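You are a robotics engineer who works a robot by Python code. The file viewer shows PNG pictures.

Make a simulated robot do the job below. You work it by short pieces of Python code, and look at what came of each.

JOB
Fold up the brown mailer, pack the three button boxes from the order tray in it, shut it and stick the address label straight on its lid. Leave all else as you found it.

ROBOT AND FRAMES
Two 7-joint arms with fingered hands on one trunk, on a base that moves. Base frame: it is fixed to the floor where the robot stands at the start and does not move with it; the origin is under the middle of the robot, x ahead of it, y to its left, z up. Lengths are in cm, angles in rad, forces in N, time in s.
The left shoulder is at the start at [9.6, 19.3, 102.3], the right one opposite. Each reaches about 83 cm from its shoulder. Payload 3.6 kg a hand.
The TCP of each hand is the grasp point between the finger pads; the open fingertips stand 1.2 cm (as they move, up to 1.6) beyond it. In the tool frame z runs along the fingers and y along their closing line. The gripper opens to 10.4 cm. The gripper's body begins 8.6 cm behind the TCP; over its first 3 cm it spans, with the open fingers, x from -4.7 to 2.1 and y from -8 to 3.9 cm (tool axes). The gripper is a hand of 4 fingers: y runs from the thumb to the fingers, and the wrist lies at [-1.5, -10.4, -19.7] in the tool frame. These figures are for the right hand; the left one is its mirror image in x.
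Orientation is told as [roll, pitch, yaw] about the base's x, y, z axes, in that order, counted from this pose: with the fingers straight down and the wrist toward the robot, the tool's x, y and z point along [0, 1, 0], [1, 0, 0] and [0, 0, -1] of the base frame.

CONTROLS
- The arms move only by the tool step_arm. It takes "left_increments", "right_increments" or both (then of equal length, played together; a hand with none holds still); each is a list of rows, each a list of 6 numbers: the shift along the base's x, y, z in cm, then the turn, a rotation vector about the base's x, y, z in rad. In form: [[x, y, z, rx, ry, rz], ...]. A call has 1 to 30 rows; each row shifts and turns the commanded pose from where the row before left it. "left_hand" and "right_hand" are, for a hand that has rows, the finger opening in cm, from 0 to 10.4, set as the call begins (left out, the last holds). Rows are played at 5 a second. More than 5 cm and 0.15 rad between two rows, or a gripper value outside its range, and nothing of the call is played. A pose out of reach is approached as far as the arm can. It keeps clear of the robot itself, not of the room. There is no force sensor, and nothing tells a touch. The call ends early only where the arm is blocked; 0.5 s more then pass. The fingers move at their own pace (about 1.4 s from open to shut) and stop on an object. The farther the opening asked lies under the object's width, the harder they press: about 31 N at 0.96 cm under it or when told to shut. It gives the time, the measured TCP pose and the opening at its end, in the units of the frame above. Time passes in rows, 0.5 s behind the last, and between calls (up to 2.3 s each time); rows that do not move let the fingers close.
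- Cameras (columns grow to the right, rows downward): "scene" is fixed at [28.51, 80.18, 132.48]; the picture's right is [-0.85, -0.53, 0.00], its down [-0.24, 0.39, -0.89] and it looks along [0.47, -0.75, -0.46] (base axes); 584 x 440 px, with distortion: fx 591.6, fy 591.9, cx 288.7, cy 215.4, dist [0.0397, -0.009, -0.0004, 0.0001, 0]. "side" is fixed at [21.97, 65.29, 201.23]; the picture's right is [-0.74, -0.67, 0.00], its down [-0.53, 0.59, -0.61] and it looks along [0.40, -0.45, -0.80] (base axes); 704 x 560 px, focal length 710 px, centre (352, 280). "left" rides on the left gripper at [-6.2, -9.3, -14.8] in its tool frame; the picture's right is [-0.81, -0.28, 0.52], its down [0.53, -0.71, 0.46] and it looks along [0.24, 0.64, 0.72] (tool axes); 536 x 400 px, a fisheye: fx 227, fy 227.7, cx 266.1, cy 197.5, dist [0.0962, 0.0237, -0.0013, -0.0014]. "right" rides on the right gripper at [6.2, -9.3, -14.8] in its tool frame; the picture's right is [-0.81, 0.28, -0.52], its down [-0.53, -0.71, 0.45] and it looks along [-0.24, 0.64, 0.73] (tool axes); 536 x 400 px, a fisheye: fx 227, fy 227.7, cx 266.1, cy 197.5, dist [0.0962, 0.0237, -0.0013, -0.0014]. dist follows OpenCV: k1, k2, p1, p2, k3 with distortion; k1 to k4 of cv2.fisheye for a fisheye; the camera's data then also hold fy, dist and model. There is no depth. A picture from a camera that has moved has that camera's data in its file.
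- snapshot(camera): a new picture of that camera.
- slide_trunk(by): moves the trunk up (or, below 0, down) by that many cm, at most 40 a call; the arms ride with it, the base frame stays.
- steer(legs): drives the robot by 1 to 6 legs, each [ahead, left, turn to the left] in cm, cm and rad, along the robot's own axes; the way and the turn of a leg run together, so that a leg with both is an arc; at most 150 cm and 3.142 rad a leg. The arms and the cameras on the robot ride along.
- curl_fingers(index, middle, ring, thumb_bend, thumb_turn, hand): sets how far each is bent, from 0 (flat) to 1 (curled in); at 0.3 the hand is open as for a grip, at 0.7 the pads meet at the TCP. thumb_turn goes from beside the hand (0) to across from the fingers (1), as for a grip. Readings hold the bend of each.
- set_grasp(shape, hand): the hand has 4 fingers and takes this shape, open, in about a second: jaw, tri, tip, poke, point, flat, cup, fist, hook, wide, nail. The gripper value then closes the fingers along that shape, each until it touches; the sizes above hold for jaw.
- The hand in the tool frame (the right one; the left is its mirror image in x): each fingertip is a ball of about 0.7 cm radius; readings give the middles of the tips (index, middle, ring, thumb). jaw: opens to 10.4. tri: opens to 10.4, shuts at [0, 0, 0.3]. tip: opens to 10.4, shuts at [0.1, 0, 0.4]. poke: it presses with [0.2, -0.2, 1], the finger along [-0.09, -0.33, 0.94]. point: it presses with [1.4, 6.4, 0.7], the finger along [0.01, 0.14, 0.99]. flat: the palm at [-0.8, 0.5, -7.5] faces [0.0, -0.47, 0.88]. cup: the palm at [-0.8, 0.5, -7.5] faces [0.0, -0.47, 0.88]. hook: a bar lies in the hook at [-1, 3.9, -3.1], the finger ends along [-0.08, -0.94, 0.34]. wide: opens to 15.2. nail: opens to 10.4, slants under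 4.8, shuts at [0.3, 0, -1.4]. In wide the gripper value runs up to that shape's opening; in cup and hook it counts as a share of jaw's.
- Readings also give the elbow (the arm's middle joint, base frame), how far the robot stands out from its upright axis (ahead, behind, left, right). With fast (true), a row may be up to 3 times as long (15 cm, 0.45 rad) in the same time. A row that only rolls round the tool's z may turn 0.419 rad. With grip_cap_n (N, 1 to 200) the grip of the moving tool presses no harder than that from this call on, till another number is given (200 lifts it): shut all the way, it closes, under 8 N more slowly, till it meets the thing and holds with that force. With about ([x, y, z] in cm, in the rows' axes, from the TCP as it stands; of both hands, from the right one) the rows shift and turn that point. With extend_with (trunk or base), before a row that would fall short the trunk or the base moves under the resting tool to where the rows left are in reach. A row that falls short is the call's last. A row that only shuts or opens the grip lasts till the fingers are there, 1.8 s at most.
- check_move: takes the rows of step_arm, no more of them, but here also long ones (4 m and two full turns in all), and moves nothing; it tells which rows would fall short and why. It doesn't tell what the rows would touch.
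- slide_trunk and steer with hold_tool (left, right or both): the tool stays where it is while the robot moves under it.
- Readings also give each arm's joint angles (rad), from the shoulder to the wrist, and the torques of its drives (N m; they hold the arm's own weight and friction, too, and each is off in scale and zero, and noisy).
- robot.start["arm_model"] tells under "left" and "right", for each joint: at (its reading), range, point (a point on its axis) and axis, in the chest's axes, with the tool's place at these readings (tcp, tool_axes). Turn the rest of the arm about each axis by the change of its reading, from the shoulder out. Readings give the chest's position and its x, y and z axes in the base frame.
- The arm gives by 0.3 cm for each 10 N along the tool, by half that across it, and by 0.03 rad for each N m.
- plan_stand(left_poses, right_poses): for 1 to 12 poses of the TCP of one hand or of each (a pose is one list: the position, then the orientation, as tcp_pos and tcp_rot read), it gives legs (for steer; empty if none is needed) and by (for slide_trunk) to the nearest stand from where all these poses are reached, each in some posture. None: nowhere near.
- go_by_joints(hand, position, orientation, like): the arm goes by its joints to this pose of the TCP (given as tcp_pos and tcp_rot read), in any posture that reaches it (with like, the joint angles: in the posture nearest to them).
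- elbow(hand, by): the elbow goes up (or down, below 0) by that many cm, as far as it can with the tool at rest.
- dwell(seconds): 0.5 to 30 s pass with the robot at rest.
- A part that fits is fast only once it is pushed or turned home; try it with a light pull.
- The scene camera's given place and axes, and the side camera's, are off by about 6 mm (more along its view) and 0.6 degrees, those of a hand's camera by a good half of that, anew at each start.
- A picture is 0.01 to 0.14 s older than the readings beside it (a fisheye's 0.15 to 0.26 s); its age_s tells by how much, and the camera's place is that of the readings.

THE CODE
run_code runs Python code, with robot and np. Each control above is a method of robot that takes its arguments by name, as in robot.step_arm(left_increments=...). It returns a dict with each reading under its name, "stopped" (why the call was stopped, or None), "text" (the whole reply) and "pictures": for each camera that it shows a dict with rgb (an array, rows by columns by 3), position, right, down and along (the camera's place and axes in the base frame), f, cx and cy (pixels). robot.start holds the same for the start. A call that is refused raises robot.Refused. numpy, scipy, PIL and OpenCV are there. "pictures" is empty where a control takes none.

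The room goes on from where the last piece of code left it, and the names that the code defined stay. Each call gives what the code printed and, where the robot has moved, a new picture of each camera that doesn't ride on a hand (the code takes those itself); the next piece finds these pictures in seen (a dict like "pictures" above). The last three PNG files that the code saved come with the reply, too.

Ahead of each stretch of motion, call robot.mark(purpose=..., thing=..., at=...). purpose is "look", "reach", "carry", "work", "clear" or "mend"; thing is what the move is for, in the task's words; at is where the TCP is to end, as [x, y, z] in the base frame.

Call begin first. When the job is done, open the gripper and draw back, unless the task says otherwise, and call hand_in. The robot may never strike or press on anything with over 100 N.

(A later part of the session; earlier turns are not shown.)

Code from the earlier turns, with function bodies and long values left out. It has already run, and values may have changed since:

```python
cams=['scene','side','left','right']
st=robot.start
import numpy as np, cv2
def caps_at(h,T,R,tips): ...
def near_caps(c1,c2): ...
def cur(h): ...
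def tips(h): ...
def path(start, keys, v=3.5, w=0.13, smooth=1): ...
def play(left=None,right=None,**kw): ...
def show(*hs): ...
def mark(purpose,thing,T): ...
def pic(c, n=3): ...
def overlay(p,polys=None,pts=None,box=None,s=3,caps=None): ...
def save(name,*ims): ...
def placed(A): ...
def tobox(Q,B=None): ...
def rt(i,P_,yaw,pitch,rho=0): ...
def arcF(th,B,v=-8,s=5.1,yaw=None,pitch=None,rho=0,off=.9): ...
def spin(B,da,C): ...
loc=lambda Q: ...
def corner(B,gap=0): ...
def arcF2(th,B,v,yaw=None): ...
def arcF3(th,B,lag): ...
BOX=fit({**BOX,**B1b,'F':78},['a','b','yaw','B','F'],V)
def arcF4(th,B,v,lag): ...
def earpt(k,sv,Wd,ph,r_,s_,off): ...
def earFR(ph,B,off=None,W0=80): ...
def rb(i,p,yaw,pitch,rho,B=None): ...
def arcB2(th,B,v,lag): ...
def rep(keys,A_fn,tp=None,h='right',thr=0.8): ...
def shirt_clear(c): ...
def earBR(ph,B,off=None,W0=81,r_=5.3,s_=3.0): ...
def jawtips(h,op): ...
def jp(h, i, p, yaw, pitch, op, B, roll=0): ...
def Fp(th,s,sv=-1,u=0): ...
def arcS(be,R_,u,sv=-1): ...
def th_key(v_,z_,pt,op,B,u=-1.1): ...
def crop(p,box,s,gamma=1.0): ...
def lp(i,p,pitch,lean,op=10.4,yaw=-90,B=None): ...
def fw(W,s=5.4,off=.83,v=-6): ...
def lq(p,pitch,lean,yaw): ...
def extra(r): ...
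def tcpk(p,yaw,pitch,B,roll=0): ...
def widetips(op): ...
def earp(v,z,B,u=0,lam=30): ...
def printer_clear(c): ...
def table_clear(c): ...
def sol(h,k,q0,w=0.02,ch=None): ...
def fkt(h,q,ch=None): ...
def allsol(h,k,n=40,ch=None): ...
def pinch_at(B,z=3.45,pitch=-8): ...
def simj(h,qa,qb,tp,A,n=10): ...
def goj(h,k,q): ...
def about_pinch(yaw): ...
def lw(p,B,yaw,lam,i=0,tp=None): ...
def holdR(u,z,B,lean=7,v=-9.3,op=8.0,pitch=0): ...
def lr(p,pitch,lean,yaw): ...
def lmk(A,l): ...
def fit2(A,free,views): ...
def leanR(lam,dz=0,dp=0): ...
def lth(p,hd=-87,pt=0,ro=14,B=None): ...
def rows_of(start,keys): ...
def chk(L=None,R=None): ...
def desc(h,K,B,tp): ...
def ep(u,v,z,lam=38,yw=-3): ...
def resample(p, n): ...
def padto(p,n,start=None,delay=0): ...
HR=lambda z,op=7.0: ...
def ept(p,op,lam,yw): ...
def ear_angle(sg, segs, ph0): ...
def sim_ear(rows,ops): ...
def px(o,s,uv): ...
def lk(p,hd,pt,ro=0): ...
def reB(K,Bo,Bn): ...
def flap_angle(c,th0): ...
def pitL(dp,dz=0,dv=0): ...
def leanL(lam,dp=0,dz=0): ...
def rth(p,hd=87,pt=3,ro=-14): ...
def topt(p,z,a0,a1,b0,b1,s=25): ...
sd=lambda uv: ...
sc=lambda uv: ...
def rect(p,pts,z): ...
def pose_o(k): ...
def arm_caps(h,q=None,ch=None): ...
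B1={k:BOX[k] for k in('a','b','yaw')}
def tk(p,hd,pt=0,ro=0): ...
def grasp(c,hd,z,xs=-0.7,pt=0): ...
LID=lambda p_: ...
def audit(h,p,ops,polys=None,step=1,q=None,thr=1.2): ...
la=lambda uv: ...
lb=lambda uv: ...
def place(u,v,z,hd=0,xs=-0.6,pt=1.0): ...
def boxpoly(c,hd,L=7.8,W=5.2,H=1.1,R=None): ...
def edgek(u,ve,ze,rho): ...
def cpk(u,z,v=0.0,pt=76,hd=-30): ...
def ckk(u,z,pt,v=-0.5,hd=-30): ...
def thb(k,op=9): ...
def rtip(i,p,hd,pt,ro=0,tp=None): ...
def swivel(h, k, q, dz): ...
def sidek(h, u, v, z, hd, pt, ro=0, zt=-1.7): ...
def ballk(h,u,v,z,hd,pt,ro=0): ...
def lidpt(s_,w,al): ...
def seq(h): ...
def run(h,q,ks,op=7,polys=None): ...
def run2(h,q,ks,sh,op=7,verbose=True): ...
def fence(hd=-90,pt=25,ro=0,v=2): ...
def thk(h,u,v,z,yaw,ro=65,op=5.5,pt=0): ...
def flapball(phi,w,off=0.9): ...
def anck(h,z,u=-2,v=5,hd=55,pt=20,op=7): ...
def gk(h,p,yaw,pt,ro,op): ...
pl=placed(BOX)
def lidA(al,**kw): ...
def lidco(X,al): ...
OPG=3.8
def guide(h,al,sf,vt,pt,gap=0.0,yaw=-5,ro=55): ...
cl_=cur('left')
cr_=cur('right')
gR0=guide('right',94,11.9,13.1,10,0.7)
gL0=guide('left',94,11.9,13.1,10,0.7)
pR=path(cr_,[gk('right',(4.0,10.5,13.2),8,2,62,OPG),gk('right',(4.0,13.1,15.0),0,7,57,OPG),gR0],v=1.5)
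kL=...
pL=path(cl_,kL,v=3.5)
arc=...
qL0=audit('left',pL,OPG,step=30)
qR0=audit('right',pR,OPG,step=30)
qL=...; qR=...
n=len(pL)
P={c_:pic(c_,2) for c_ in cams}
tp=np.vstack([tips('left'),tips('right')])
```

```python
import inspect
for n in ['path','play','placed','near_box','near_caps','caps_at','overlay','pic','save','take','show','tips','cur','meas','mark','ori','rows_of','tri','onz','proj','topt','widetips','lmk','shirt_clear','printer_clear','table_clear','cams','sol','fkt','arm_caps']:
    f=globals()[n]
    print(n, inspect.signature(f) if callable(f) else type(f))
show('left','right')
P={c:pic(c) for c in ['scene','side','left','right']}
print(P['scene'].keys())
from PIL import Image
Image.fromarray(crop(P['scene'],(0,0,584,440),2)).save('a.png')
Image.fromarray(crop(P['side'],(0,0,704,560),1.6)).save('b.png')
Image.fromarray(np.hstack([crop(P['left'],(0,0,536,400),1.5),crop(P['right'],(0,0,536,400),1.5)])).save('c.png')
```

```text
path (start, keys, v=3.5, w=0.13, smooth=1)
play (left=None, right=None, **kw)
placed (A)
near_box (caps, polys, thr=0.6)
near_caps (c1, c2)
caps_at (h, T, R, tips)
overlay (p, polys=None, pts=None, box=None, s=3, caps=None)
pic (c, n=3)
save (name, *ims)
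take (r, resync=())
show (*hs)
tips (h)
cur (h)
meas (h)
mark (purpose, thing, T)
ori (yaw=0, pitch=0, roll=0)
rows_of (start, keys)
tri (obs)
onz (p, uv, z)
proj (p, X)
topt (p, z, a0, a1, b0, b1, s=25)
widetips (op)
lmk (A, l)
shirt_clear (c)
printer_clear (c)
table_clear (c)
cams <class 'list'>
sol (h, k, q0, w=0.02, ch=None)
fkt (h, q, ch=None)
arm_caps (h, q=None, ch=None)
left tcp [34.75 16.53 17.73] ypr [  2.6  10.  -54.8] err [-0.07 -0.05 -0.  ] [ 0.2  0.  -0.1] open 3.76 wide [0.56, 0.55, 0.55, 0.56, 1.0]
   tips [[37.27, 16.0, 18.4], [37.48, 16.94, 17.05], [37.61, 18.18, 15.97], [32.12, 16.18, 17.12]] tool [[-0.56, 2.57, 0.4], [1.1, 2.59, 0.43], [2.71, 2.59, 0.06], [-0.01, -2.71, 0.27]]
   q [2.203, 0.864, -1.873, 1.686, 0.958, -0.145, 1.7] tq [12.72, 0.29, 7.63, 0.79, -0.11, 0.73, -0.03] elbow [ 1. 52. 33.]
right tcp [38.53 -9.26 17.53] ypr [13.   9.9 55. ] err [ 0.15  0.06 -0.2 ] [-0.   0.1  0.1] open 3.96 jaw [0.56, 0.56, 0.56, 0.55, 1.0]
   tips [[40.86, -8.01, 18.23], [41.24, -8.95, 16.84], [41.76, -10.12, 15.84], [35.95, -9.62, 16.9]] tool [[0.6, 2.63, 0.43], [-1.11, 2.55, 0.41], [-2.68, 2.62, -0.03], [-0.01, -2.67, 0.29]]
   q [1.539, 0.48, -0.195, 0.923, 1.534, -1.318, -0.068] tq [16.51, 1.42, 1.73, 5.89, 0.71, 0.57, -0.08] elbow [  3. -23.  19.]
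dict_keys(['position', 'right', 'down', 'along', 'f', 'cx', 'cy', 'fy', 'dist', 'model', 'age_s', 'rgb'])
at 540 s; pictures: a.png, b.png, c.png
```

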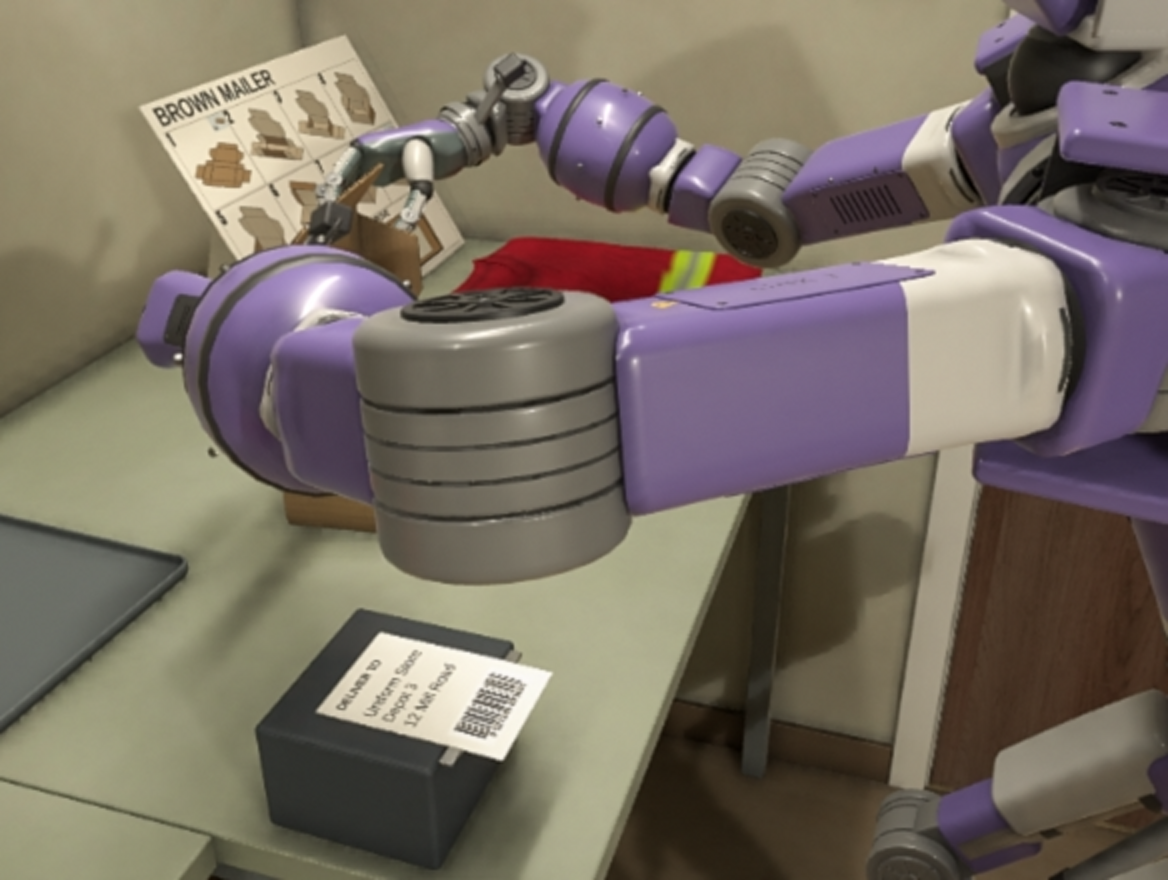

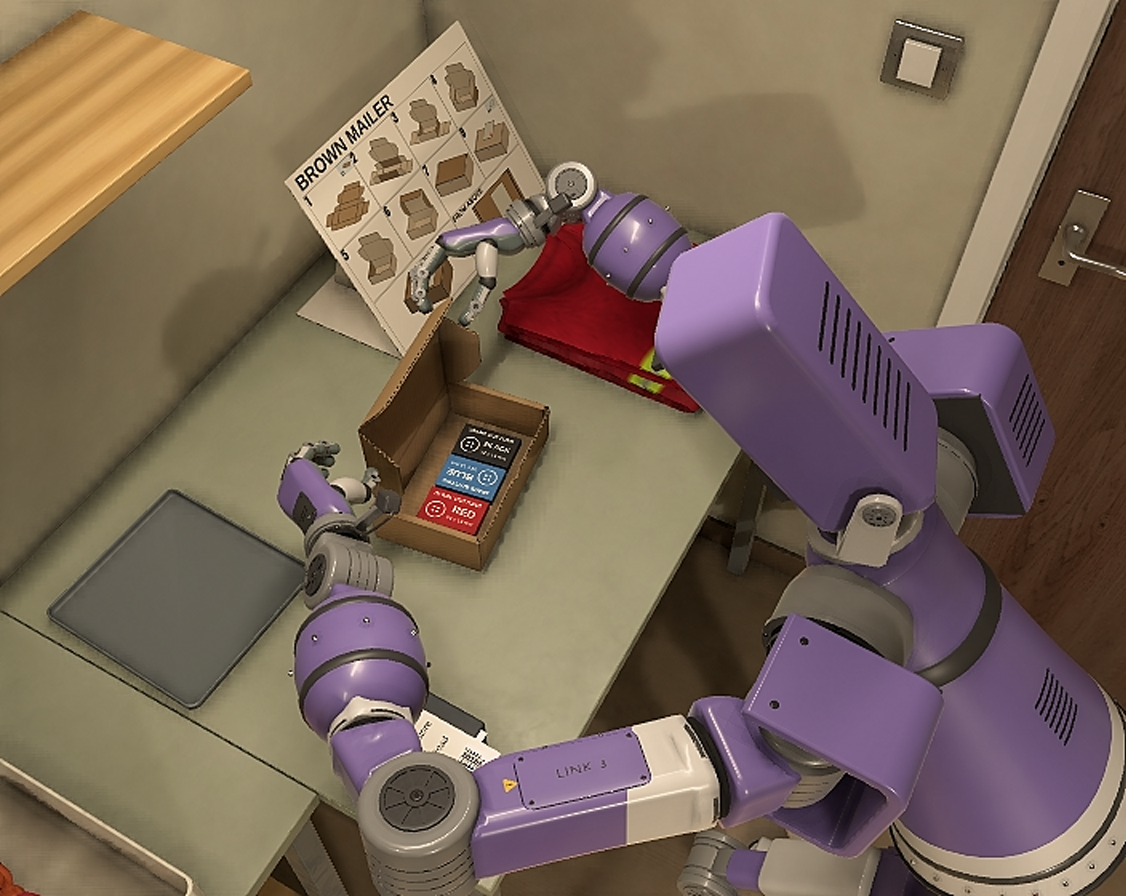

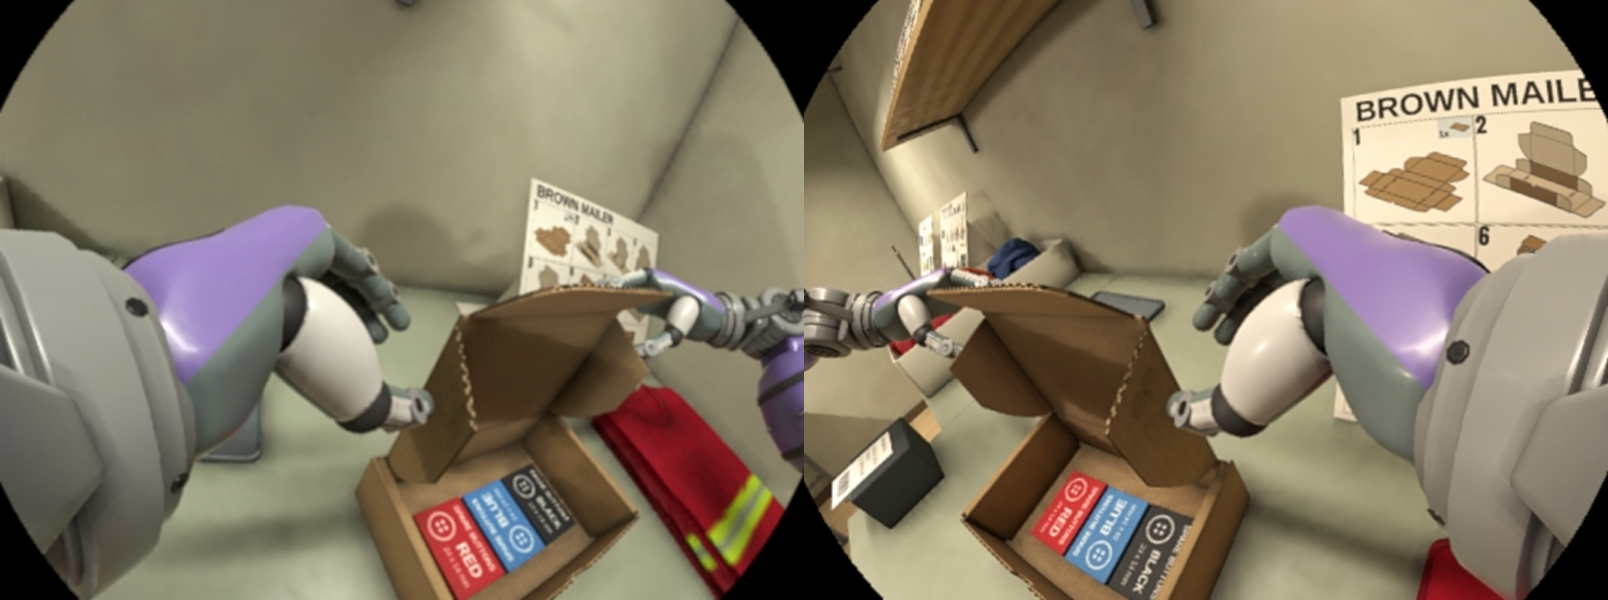

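```python
BOX['lid']=6
pl=placed(BOX)
print(type(pl), list(pl.keys()) if hasattr(pl,'keys') else len(pl))
for k,v in pl.items(): print(k,np.round([tobox(x,B1) for x in v],1).tolist())
save('a.png',overlay(P['side'],pl,None,(190,160,370,370),4))
save('b.png',overlay(P['left'],pl,None,(220,160,480,400),3),overlay(P['right'],pl,None,(60,160,320,400),3))
```

```text
<class 'dict'> ['base', 'F', 'eFL', 'eFR', 'B', 'eBL', 'eBR', 'lid', 'dL', 'dR', 'tuck', 'oL', 'iL', 'oR', 'iR']
base [[-7.2, -11.2, 0.2], [7.2, -11.2, 0.2], [7.2, 11.2, 0.2], [-7.1, 11.2, 0.2]]
F [[-7.2, -11.0, 0.2], [-7.4, -11.0, 6.7], [-7.4, 10.9, 6.7], [-7.2, 10.9, 0.2]]
eFL [[-7.2, 10.9, 0.4], [-7.4, 10.9, 6.5], [-3.2, 11.0, 6.3], [-0.6, 11.1, 5.1], [-0.5, 11.1, 0.7]]
eFR [[-7.2, -10.9, 0.4], [-7.4, -10.9, 6.5], [-3.2, -10.9, 6.3], [-0.6, -10.9, 5.1], [-0.5, -11.0, 0.7]]
B [[7.2, -10.9, 0.2], [7.5, -10.9, 6.7], [7.5, 10.9, 6.7], [7.2, 10.9, 0.2]]
eBL [[7.2, 10.9, 0.4], [7.5, 10.9, 6.5], [3.3, 11.0, 6.4], [0.7, 11.1, 5.2], [0.5, 11.1, 0.8]]
eBR [[7.2, -10.9, 0.4], [7.5, -11.0, 6.5], [3.3, -10.9, 6.4], [0.7, -10.9, 5.2], [0.5, -11.0, 0.8]]
lid [[7.5, -10.2, 6.7], [6.8, -10.2, 20.6], [6.8, 10.2, 20.6], [7.5, 10.2, 6.7]]
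dL [[7.5, 10.2, 6.9], [6.8, 10.2, 19.8], [1.6, 11.8, 17.7], [1.8, 11.8, 12.7], [3.8, 11.3, 9.3], [5.7, 10.7, 7.5]]
dR [[7.5, -10.2, 6.9], [6.8, -10.2, 19.8], [1.6, -12.1, 17.7], [1.9, -12.1, 12.7], [3.9, -11.5, 9.3], [5.8, -10.8, 7.5]]
tuck [[6.8, -9.7, 20.6], [3.7, -9.7, 23.6], [2.6, -8.0, 24.7], [2.6, 8.0, 24.7], [3.7, 9.7, 23.6], [6.8, 9.7, 20.6]]
oL [[-7.1, 11.2, 0.2], [-7.1, 11.2, 6.8], [7.1, 11.2, 6.8], [7.1, 11.2, 0.2]]
iL [[-6.8, 10.6, 6.8], [-6.6, 10.6, 0.4], [6.6, 10.6, 0.4], [6.9, 10.6, 6.8]]
oR [[-7.1, -11.2, 0.2], [-7.1, -11.2, 6.8], [7.1, -11.2, 6.8], [7.1, -11.2, 0.2]]
iR [[-6.8, -10.6, 6.8], [-6.6, -10.6, 0.4], [6.6, -10.6, 0.4], [6.8, -10.6, 6.8]]
at 540 s; pictures: a.png, b.png
```

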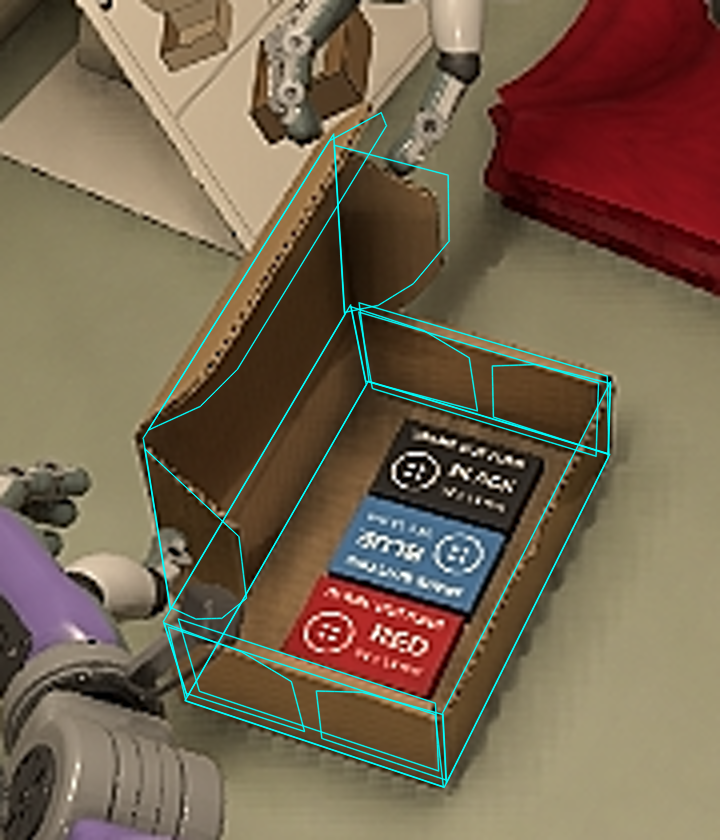

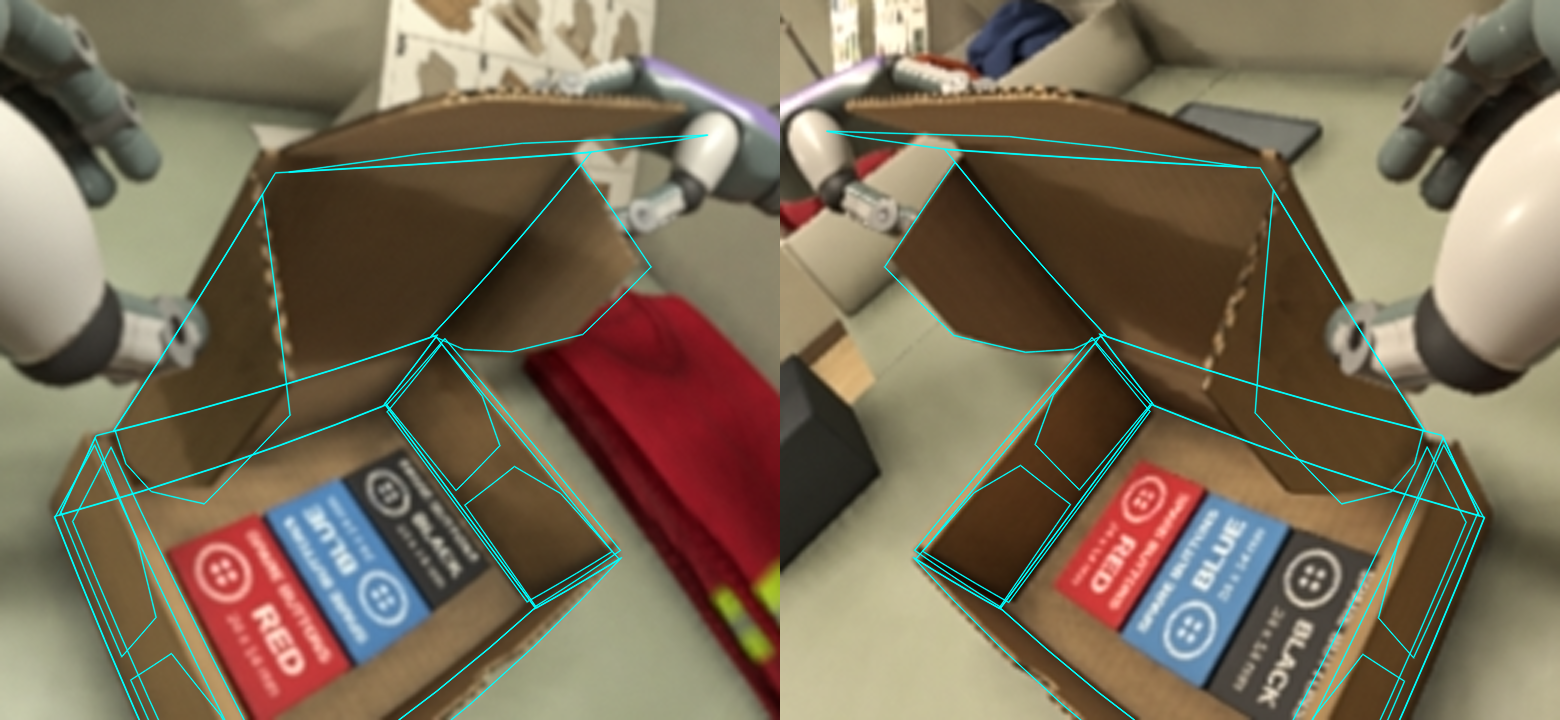

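```python
V=[(P['left'],(220,160),3,[(('lid',2),(264,157)),(('dR',2),(640,268)),(('dL',2),(292,378)),(('tuck',3),(440,97)),(('tuck',2),(683,103))]),
   (P['right'],(60,160),3,[(('lid',1),(492,157)),(('dR',2),(427,388)),(('dL',2),(113,268)),(('tuck',2),(295,97)),(('tuck',3),(68,103))])]
A2=fit2(BOX,['lid','tuck','dL','dR'],V)
pl2=placed(A2)
save('a.png',overlay(P['side'],pl2,None,(190,160,370,370),4))
save('b.png',overlay(P['left'],pl2,None,(220,160,480,400),3),overlay(P['right'],pl2,None,(60,160,320,400),3))
for h in ('left','right'):
    print(h,[lidco(t,93-A2['lid']).tolist() for t in tips(h)])
```

```text
{'lid': 3.13, 'tuck': 36.56, 'dL': 77.7, 'dR': 86.35} res [0.09 0.19 0.28 1.24 0.21 0.18 0.15 0.52 0.91 0.2 ]
left [[11.71, -2.28, 12.16], [10.36, -2.62, 13.07], [9.27, -2.92, 14.28], [10.43, 2.8, 13.05]]
right [[11.53, -2.57, -12.11], [10.15, -2.81, -13.09], [9.14, -3.17, -14.32], [10.22, 2.52, -13.03]]
at 540 s; pictures: a.png, b.png
```

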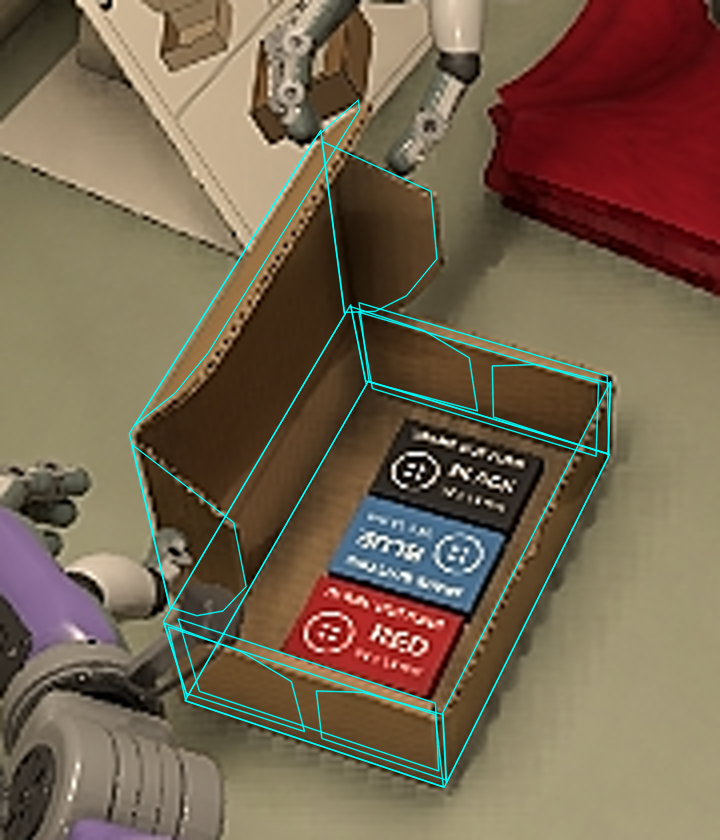

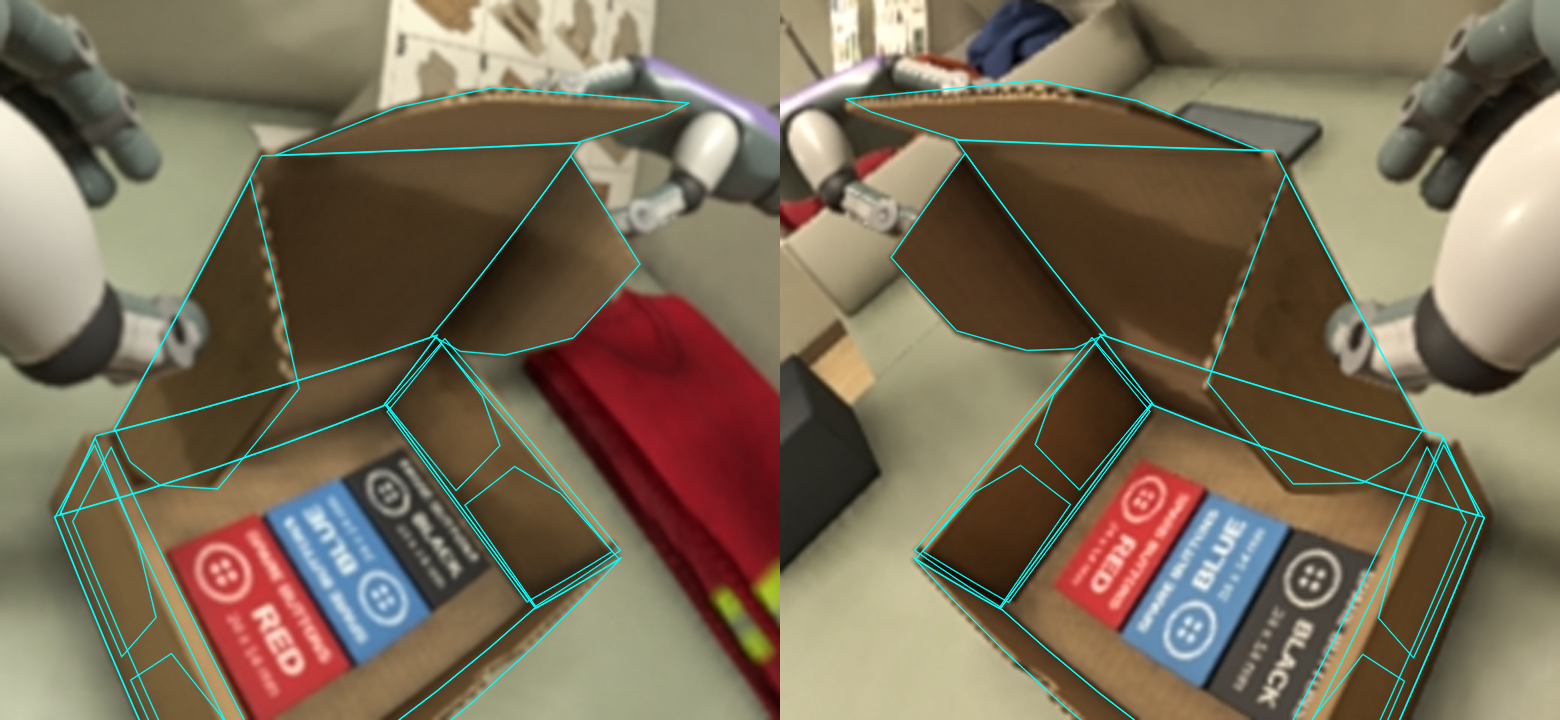

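```python
BOX.update(lid=4,tuck=38,dL=77,dR=80); pl=placed(BOX)
arc=[(90,11.9,11.2,10,.5,-5,55),(89,11.7,9.4,11,.1,-5,53),(82,11.0,9.4,15,0,-5,50),(72,10.2,9.4,19,0,-5,46),(57,9.4,9.4,26,0,-5,39),(44,8.8,9.4,31,0,-5,33)]
for a_ in arc:
    k=guide('left',*a_); tp=jawtips('left',OPG)@k[1].T+k[0]
    print(a_,[lidco(t,a_[0]).tolist() for t in tp],np.round(tobox(tp[3],B1),1))
pL=path(cur('left'),[guide('left',*a_) for a_ in arc[:4]],v=0.9); pR=path(cur('right'),[guide('right',*a_) for a_ in arc[:4]],v=0.9)
print(len(pL),len(pR)); n=max(len(pL),len(pR)); pL=padto(pL,n); pR=padto(pR,n)
print(chk(pL,pR))
run2('left',np.array(st['left_joint angles']),[guide('left',*a_) for a_ in arc],[0,0,0],OPG)
run2('right',np.array(st['right_joint angles']),[guide('right',*a_) for a_ in arc],[0,0,0],OPG)
```

```text
(90, 11.9, 11.2, 10, 0.5, -5, 55) [[11.9, -1.33, 10.3], [10.51, -1.66, 11.22], [9.4, -2.05, 12.5], [10.57, 3.76, 11.2]] [ 3.7 11.2 17.3]
(89, 11.7, 9.4, 11, 0.1, -5, 53) [[11.7, -0.93, 8.49], [10.34, -1.26, 9.45], [9.28, -1.64, 10.77], [10.38, 4.16, 9.4]] [ 3.1  9.4 17. ]
(82, 11.0, 9.4, 15, 0, -5, 50) [[11.0, -0.83, 8.48], [9.67, -1.08, 9.51], [8.65, -1.41, 10.87], [9.97, 4.32, 9.4]] [ 1.8  9.4 16. ]
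(72, 10.2, 9.4, 19, 0, -5, 46) [[10.2, -0.83, 8.46], [8.92, -0.95, 9.58], [7.96, -1.16, 11.01], [9.75, 4.4, 9.4]] [ 0.3  9.4 14.6]
(57, 9.4, 9.4, 26, 0, -5, 39) [[9.4, -0.87, 8.45], [8.25, -0.83, 9.7], [7.44, -0.93, 11.23], [9.74, 4.37, 9.4]] [-1.5  9.4 12.5]
(44, 8.8, 9.4, 31, 0, -5, 33) [[8.8, -0.99, 8.44], [7.79, -0.83, 9.8], [7.12, -0.86, 11.4], [9.91, 4.13, 9.4]] [-2.5  9.4 10.6]
12 12
['every row is in reach']
   [34.1 14.6 17.9] elb [ 1. 51. 31.] [ 2.1   0.85 -1.74  1.73  0.83 -0.24  1.78] m0.78/4 err 0.0 12.6 wrist
   [33.7 12.7 17.7] elb [ 2. 50. 30.] [ 2.05  0.82 -1.66  1.76  0.73 -0.34  1.83] m0.75/4 err 0.0 13.0 wrist
   [32.3 12.5 16.8] elb [ 1. 51. 28.] [ 1.96  0.84 -1.57  1.85  0.53 -0.44  1.89] m0.66/4 err 0.0 12.3 wrist
   [30.8 12.3 15.6] elb [ 0. 51. 27.] [ 1.88  0.85 -1.52  1.95  0.35 -0.55  1.93] m0.57/4 err 0.0 11.4 bulge
   [28.9 12.  13.8] elb [ 0. 51. 25.] [ 1.79  0.84 -1.5   2.06  0.1  -0.75  1.95] m0.45/4 err 0.0 9.4 bulge
   [27.7 11.8 12.2] elb [ 0. 50. 23.] [ 1.73  0.81 -1.53  2.12 -0.06 -0.91  1.94] m0.39/4 err 0.0 7.8 bulge
   [37.1 -7.6 17.9] elb [  2. -23.  17.] [ 1.46  0.49 -0.19  1.09  1.52 -1.29  0.03] m0.71/6 err 0.0 8.1 elbow
   [36.3 -5.9 17.7] elb [  1. -23.  16.] [ 1.41  0.49 -0.2   1.21  1.48 -1.25  0.09] m0.75/6 err 0.0 7.4 elbow
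   [34.9 -6.1 16.8] elb [ -1. -24.  14.] [ 1.31  0.52 -0.17  1.35  1.47 -1.2   0.07] m0.81/6 err 0.0 7.0 elbow
   [33.3 -6.3 15.6] elb [ -3. -25.  12.] [ 1.2   0.55 -0.14  1.49  1.43 -1.14  0.05] m0.87/6 err 0.0 7.4 elbow
   [31.4 -6.5 13.8] elb [ -7. -26.  10.] [ 1.04  0.57 -0.1   1.68  1.36 -1.02 -0.  ] m0.84/4 err 0.0 6.6 bulge
   [30.2 -6.7 12.2] elb [-10. -26.   8.] [ 0.91  0.57 -0.07  1.8   1.26 -0.91 -0.04] m0.72/4 err 0.0 5.3 bulge
at 540 s; pictures: scene, side
```

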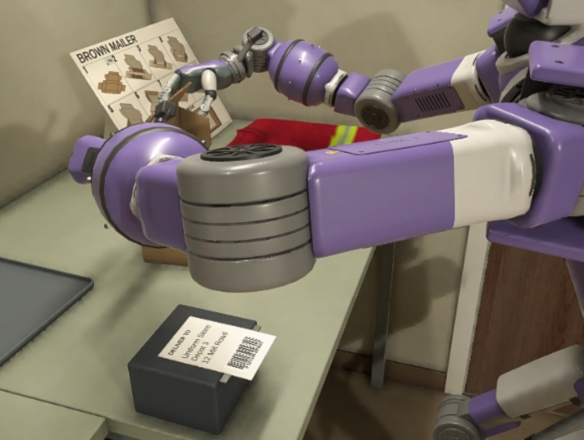

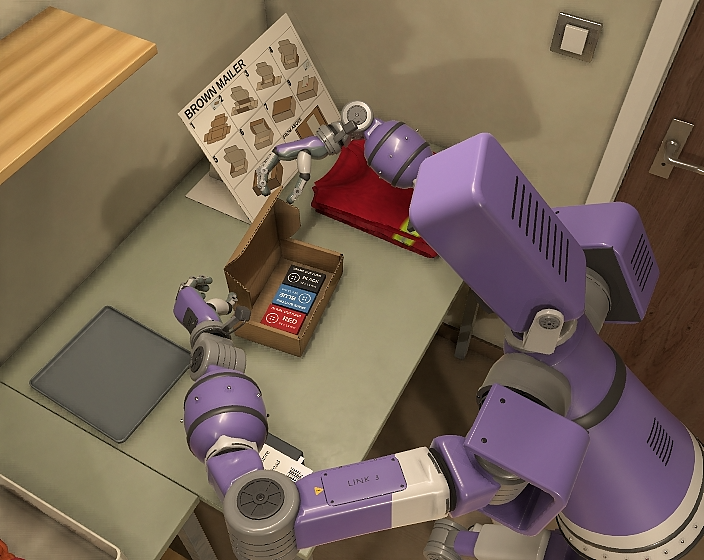

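```python
def look2(A,bs=(190,160,370,370)):
    global P
    P={c:pic(c) for c in ['scene','side','left','right']}
    q=placed(A)
    save('a.png',crop(P['side'],bs,4),overlay(P['side'],q,None,bs,4))
    save('b.png',crop(P['left'],(150,100,500,400),2.2,0.8),crop(P['right'],(36,100,386,400),2.2,0.8))
    save('c.png',overlay(P['left'],q,None,(150,100,500,400),2.2),overlay(P['right'],q,None,(36,100,386,400),2.2))
mark('work','lid and dust flaps of the mailer',pL[-1][0])
r=play(left=pL,right=pR); show('left','right')
look2(dict(BOX,lid=21,dL=108,dR=108))
```

```text
left tcp [30.94 12.43 15.72] ypr [  3.   18.7 -46. ] err [0.18 0.16 0.08] [0.  0.3 0.2] open 3.86 wide [0.55, 0.55, 0.55, 0.55, 1.0]
   tips [[33.36, 11.88, 16.67], [33.71, 13.04, 15.52], [33.93, 14.43, 14.67], [28.44, 12.1, 14.68]] tool [[-0.56, 2.57, 0.4], [1.1, 2.59, 0.43], [2.71, 2.59, 0.06], [-0.01, -2.71, 0.27]]
   q [1.909, 0.857, -1.536, 1.944, 0.374, -0.552, 1.929] tq [12.9, 0.75, 6.73, 1.55, -0.26, 0.63, -0.03] elbow [ 1. 51. 27.]
right tcp [33.32 -6.23 15.7 ] ypr [12.7 19.1 46.1] err [0.01 0.04 0.06] [ 0.1 -0.1 -0.1] open 3.79 jaw [0.55, 0.56, 0.56, 0.55, 1.0]
   tips [[35.54, -4.99, 16.69], [36.12, -6.09, 15.51], [36.76, -7.38, 14.75], [30.88, -6.57, 14.63]] tool [[0.6, 2.63, 0.43], [-1.11, 2.55, 0.41], [-2.68, 2.62, -0.03], [-0.01, -2.67, 0.29]]
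   q [1.211, 0.564, -0.164, 1.497, 1.45, -1.117, 0.065] tq [13.25, 2.69, 2.14, 5.75, 0.52, 0.49, 0.0] elbow [ -4. -25.  12.]
at 544 s; pictures: scene, side, a.png, b.png, c.png
```

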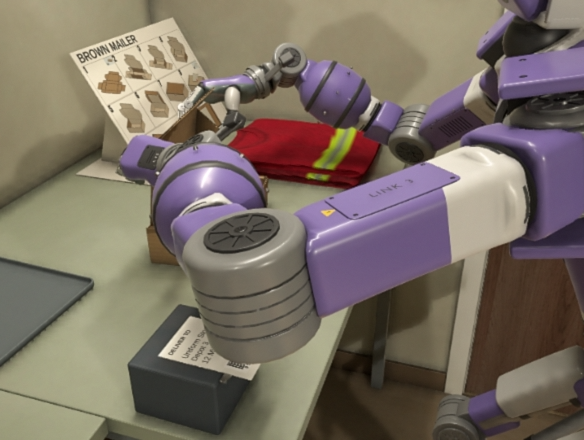

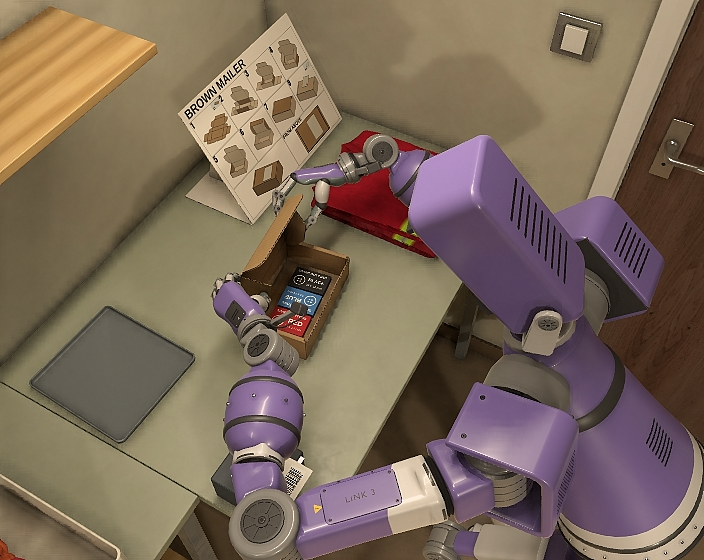

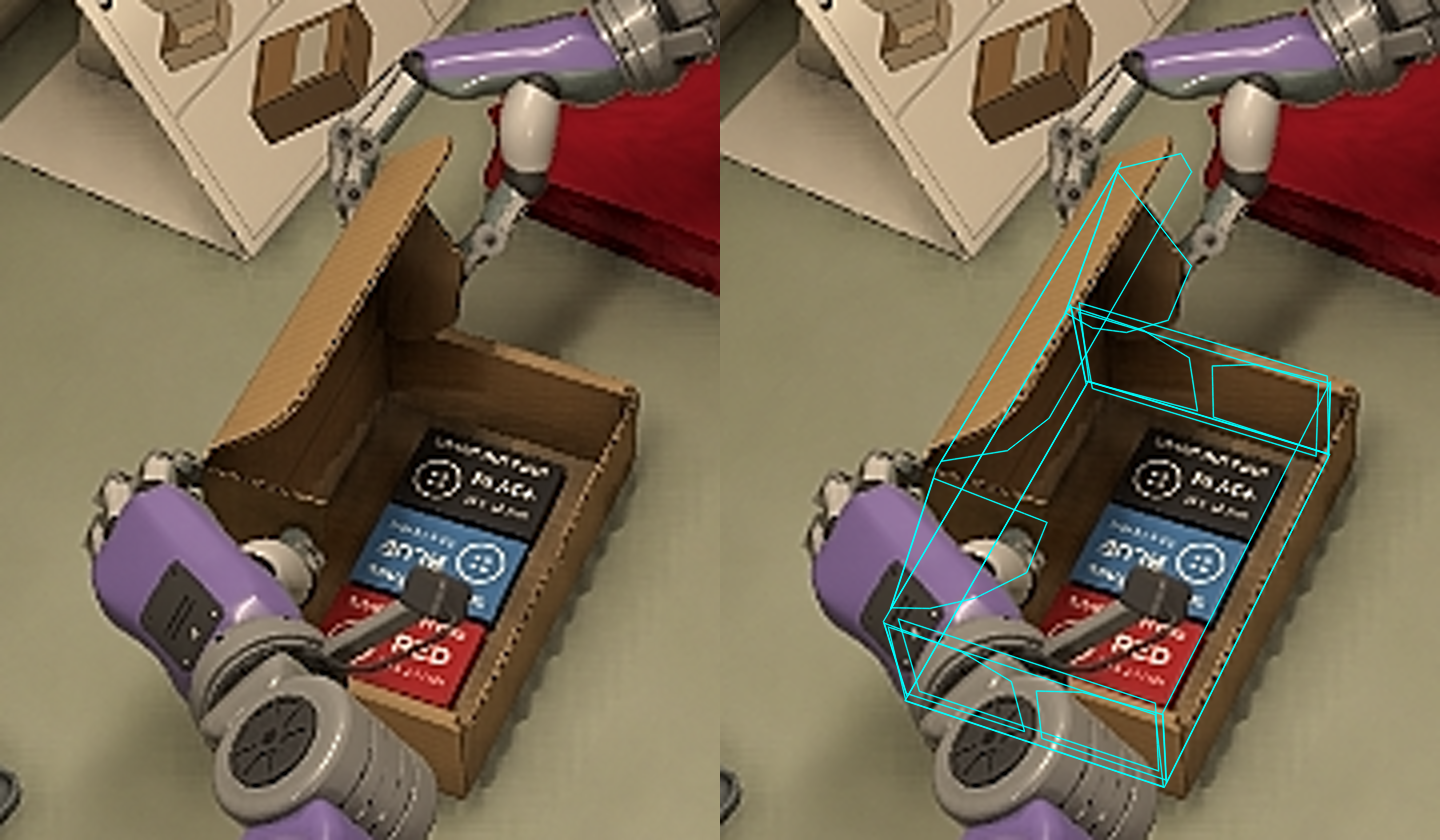

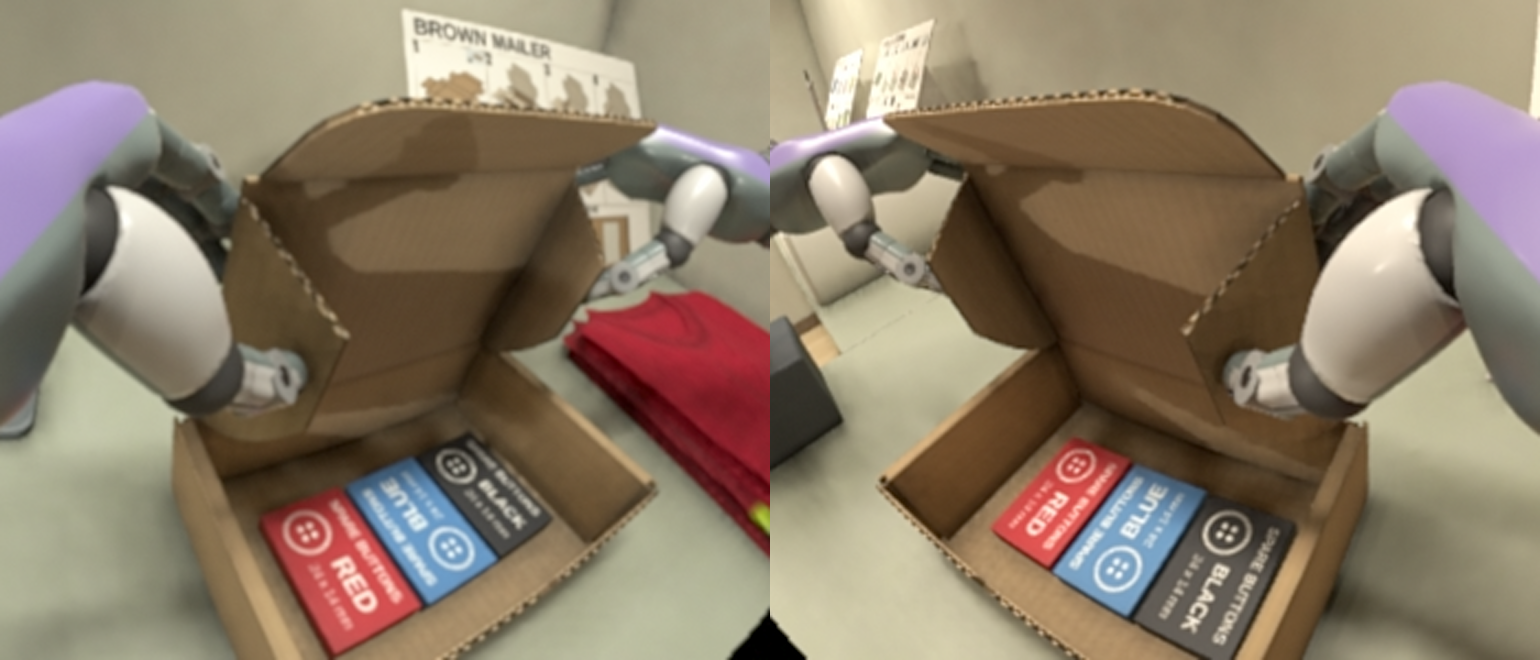

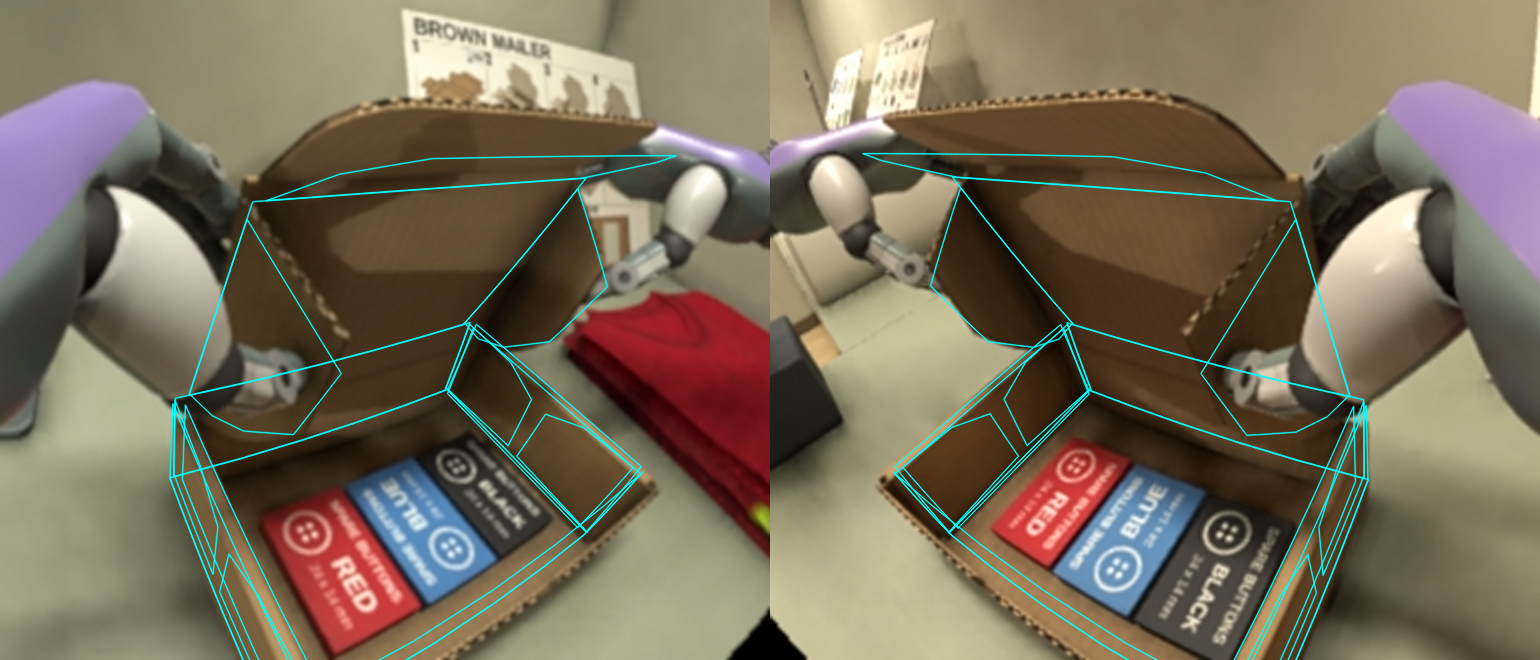

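```python
V=[(P['side'],(190,160),4,[(('F',1),(637,392)),(('F',2),(462,722)),(('base',3),(462,797))]),
   (P['left'],(150,100),2.2,[(('F',1),(657,485)),(('lid',2),(250,183)),(('dL',2),(345,338)),(('dR',2),(603,265)),(('tuck',2),(655,124))]),
   (P['right'],(36,100),2.2,[(('F',2),(109,482)),(('lid',1),(527,179)),(('dR',2),(417,332)),(('dL',2),(161,260)),(('tuck',3),(115,117))])]
A2=fit2(dict(BOX,lid=15,dL=108,dR=108),['a','b','yaw','lid','tuck','dL','dR'],V)
pl2=placed(A2)
save('a.png',overlay(P['side'],pl2,None,(190,160,370,370),4))
save('c.png',overlay(P['left'],pl2,None,(150,100,500,400),2.2),overlay(P['right'],pl2,None,(36,100,386,400),2.2))
B0_=dict(B1); B1=dict(B1,a=A2['a'],b=A2['b'],yaw=A2['yaw'])
for h in ('left','right'):
    print(h,[lidco(t,93-A2['lid']).tolist() for t in tips(h)])
```

```text
{'a': 28.16, 'b': 2.49, 'yaw': 7.25, 'lid': 12.62, 'tuck': 37.98, 'dL': 109.97, 'dR': 114.11} res [0.34 0.1  0.13 0.16 0.33 0.09 0.09 0.23 0.08 0.03 0.07 0.11 0.11]
left [[10.03, -0.54, 8.66], [8.82, -0.83, 9.76], [7.91, -1.08, 11.12], [8.88, 4.58, 9.5]]
right [[10.04, -0.58, -8.35], [8.81, -0.81, -9.51], [7.98, -1.14, -10.88], [8.82, 4.52, -9.33]]
at 544 s; pictures: a.png, c.png
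```

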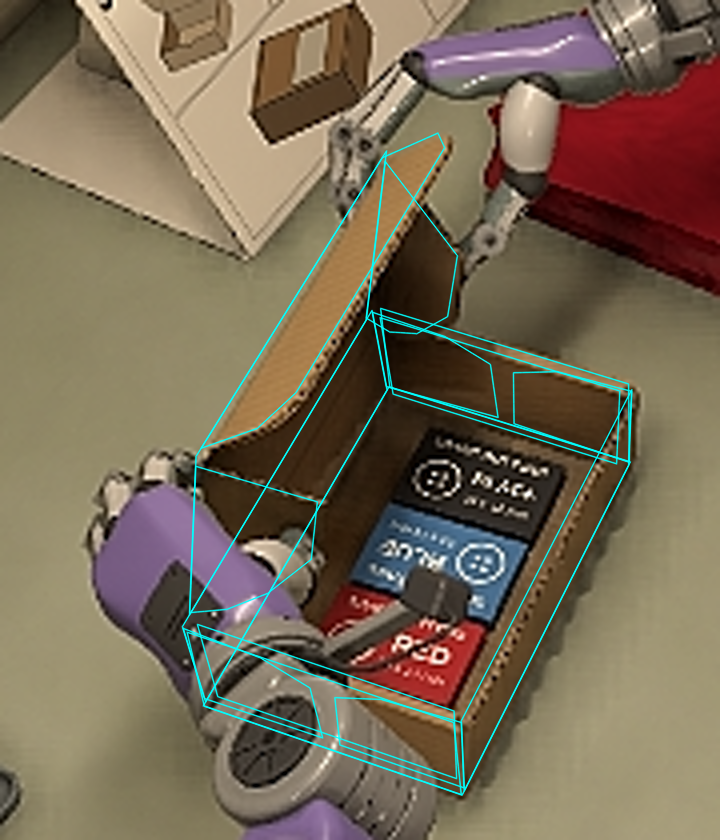

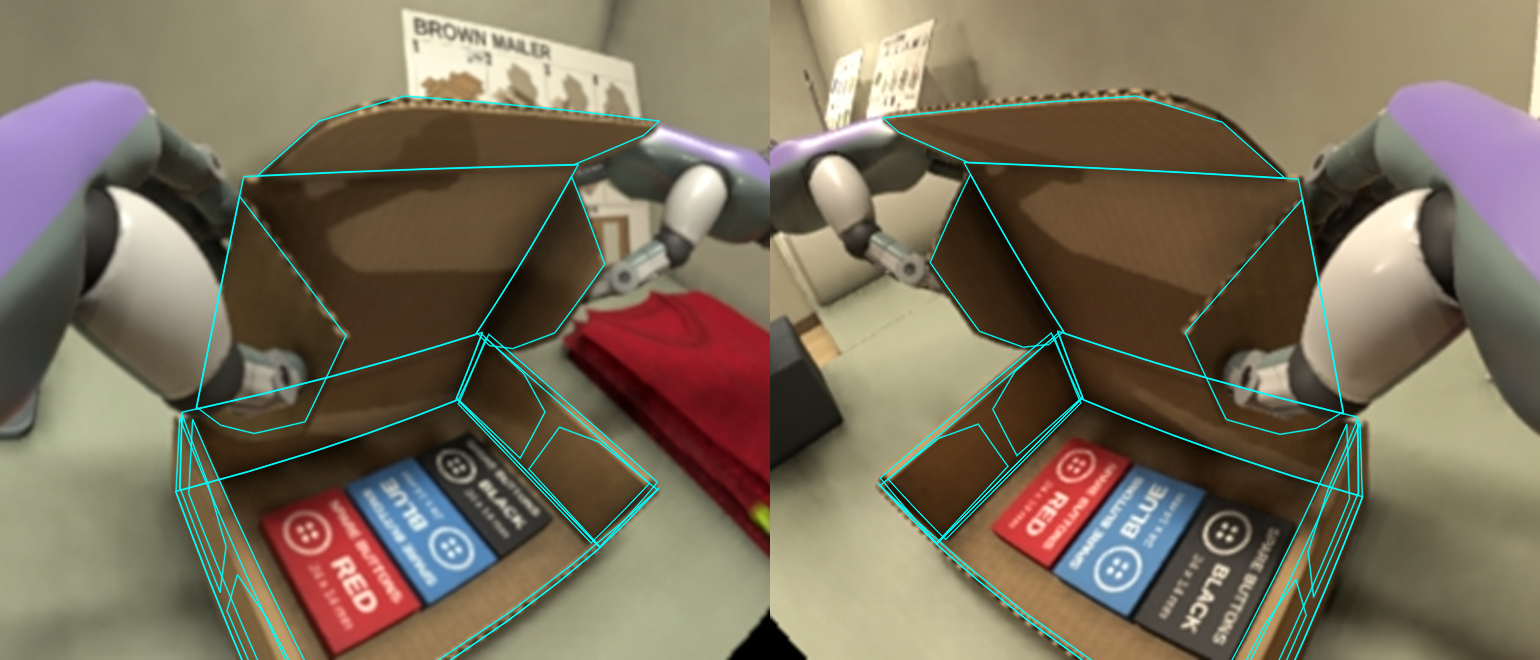

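```python
BOX.update({k:A2[k] for k in ['a','b','yaw','lid','tuck','dL','dR']}); BOX['B']=89.5; pl=placed(BOX); HU=7.22
for h in ('left','right'): print(h,[lidco(t,80.5).tolist() for t in tips(h)])
arc=[(73,9.6,9.4,20,0,-5,45),(65,9.2,9.4,23,0,-5,42),(56,8.8,9.4,26,0,-5,39)]
for a_ in arc:
    k=guide('left',*a_); tp=jawtips('left',OPG)@k[1].T+k[0]
    print(a_,[lidco(t,a_[0]).tolist() for t in tp],np.round(tobox(tp[3],B1),1))
pL=path(cur('left'),[guide('left',*a_) for a_ in arc],v=0.8); pR=path(cur('right'),[guide('right',*a_) for a_ in arc],v=0.8)
print(len(pL),len(pR)); n=max(len(pL),len(pR)); pL=padto(pL,n); pR=padto(pR,n)
c=chk(pL,pR); print(c)
if c==['every row is in reach']:
    mark('work','lid and dust flaps of the mailer',pL[-1][0])
    r=play(left=pL,right=pR); show('left','right')
    look2(dict(BOX,lid=90.5-56,dL=110,dR=110))
```

```text
left [[9.98, -0.79, 8.66], [8.77, -1.08, 9.76], [7.87, -1.33, 11.12], [8.83, 4.33, 9.5]]
right [[10.0, -0.82, -8.35], [8.77, -1.06, -9.51], [7.94, -1.39, -10.88], [8.77, 4.28, -9.33]]
(73, 9.6, 9.4, 20, 0, -5, 45) [[9.6, -0.83, 8.46], [8.34, -0.99, 9.59], [7.42, -1.24, 11.04], [8.97, 4.38, 9.4]] [ 0.4  9.4 14. ]
(65, 9.2, 9.4, 23, 0, -5, 42) [[9.2, -0.83, 8.45], [7.99, -0.89, 9.65], [7.12, -1.06, 11.14], [9.05, 4.42, 9.4]] [-0.6  9.4 13. ]
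(56, 8.8, 9.4, 26, 0, -5, 39) [[8.8, -0.89, 8.45], [7.65, -0.83, 9.7], [6.84, -0.92, 11.23], [9.23, 4.34, 9.4]] [-1.5  9.4 11.9]
7 7
['every row is in reach']
left tcp [27.88 12.02 13.36] ypr [  2.2  25.8 -39. ] err [0.1  0.15 0.09] [-0.   0.2 -0. ] open 3.95 wide [0.56, 0.55, 0.55, 0.55, 1.0]
   tips [[30.14, 11.51, 14.61], [30.63, 12.71, 13.56], [30.89, 14.21, 12.91], [25.53, 11.75, 12.0]] tool [[-0.56, 2.56, 0.26], [1.1, 2.59, 0.43], [2.71, 2.59, 0.06], [-0.01, -2.71, 0.27]]
   q [1.775, 0.86, -1.494, 2.098, 0.099, -0.754, 1.948] tq [11.74, 1.26, 6.48, 1.51, -0.49, 0.55, 0.0] elbow [-0. 51. 24.]
right tcp [30.08 -6.81 13.27] ypr [12.2 25.8 38.8] err [-0.06 -0.12  0.  ] [-0.2  0.2 -0.2] open 3.88 jaw [0.55, 0.56, 0.56, 0.55, 1.0]
   tips [[32.22, -5.59, 14.45], [32.88, -6.82, 13.47], [33.53, -8.22, 12.92], [27.75, -7.06, 12.02]] tool [[0.6, 2.63, 0.43], [-1.11, 2.55, 0.41], [-2.68, 2.62, -0.03], [0.12, -2.64, 0.24]]
   q [0.993, 0.611, -0.099, 1.742, 1.358, -0.983, 0.04] tq [10.59, 4.49, 2.52, 5.6, 0.34, 0.82, 0.04] elbow [ -8. -27.   9.]
at 546 s; pictures: scene, side, a.png, b.png, c.png
```

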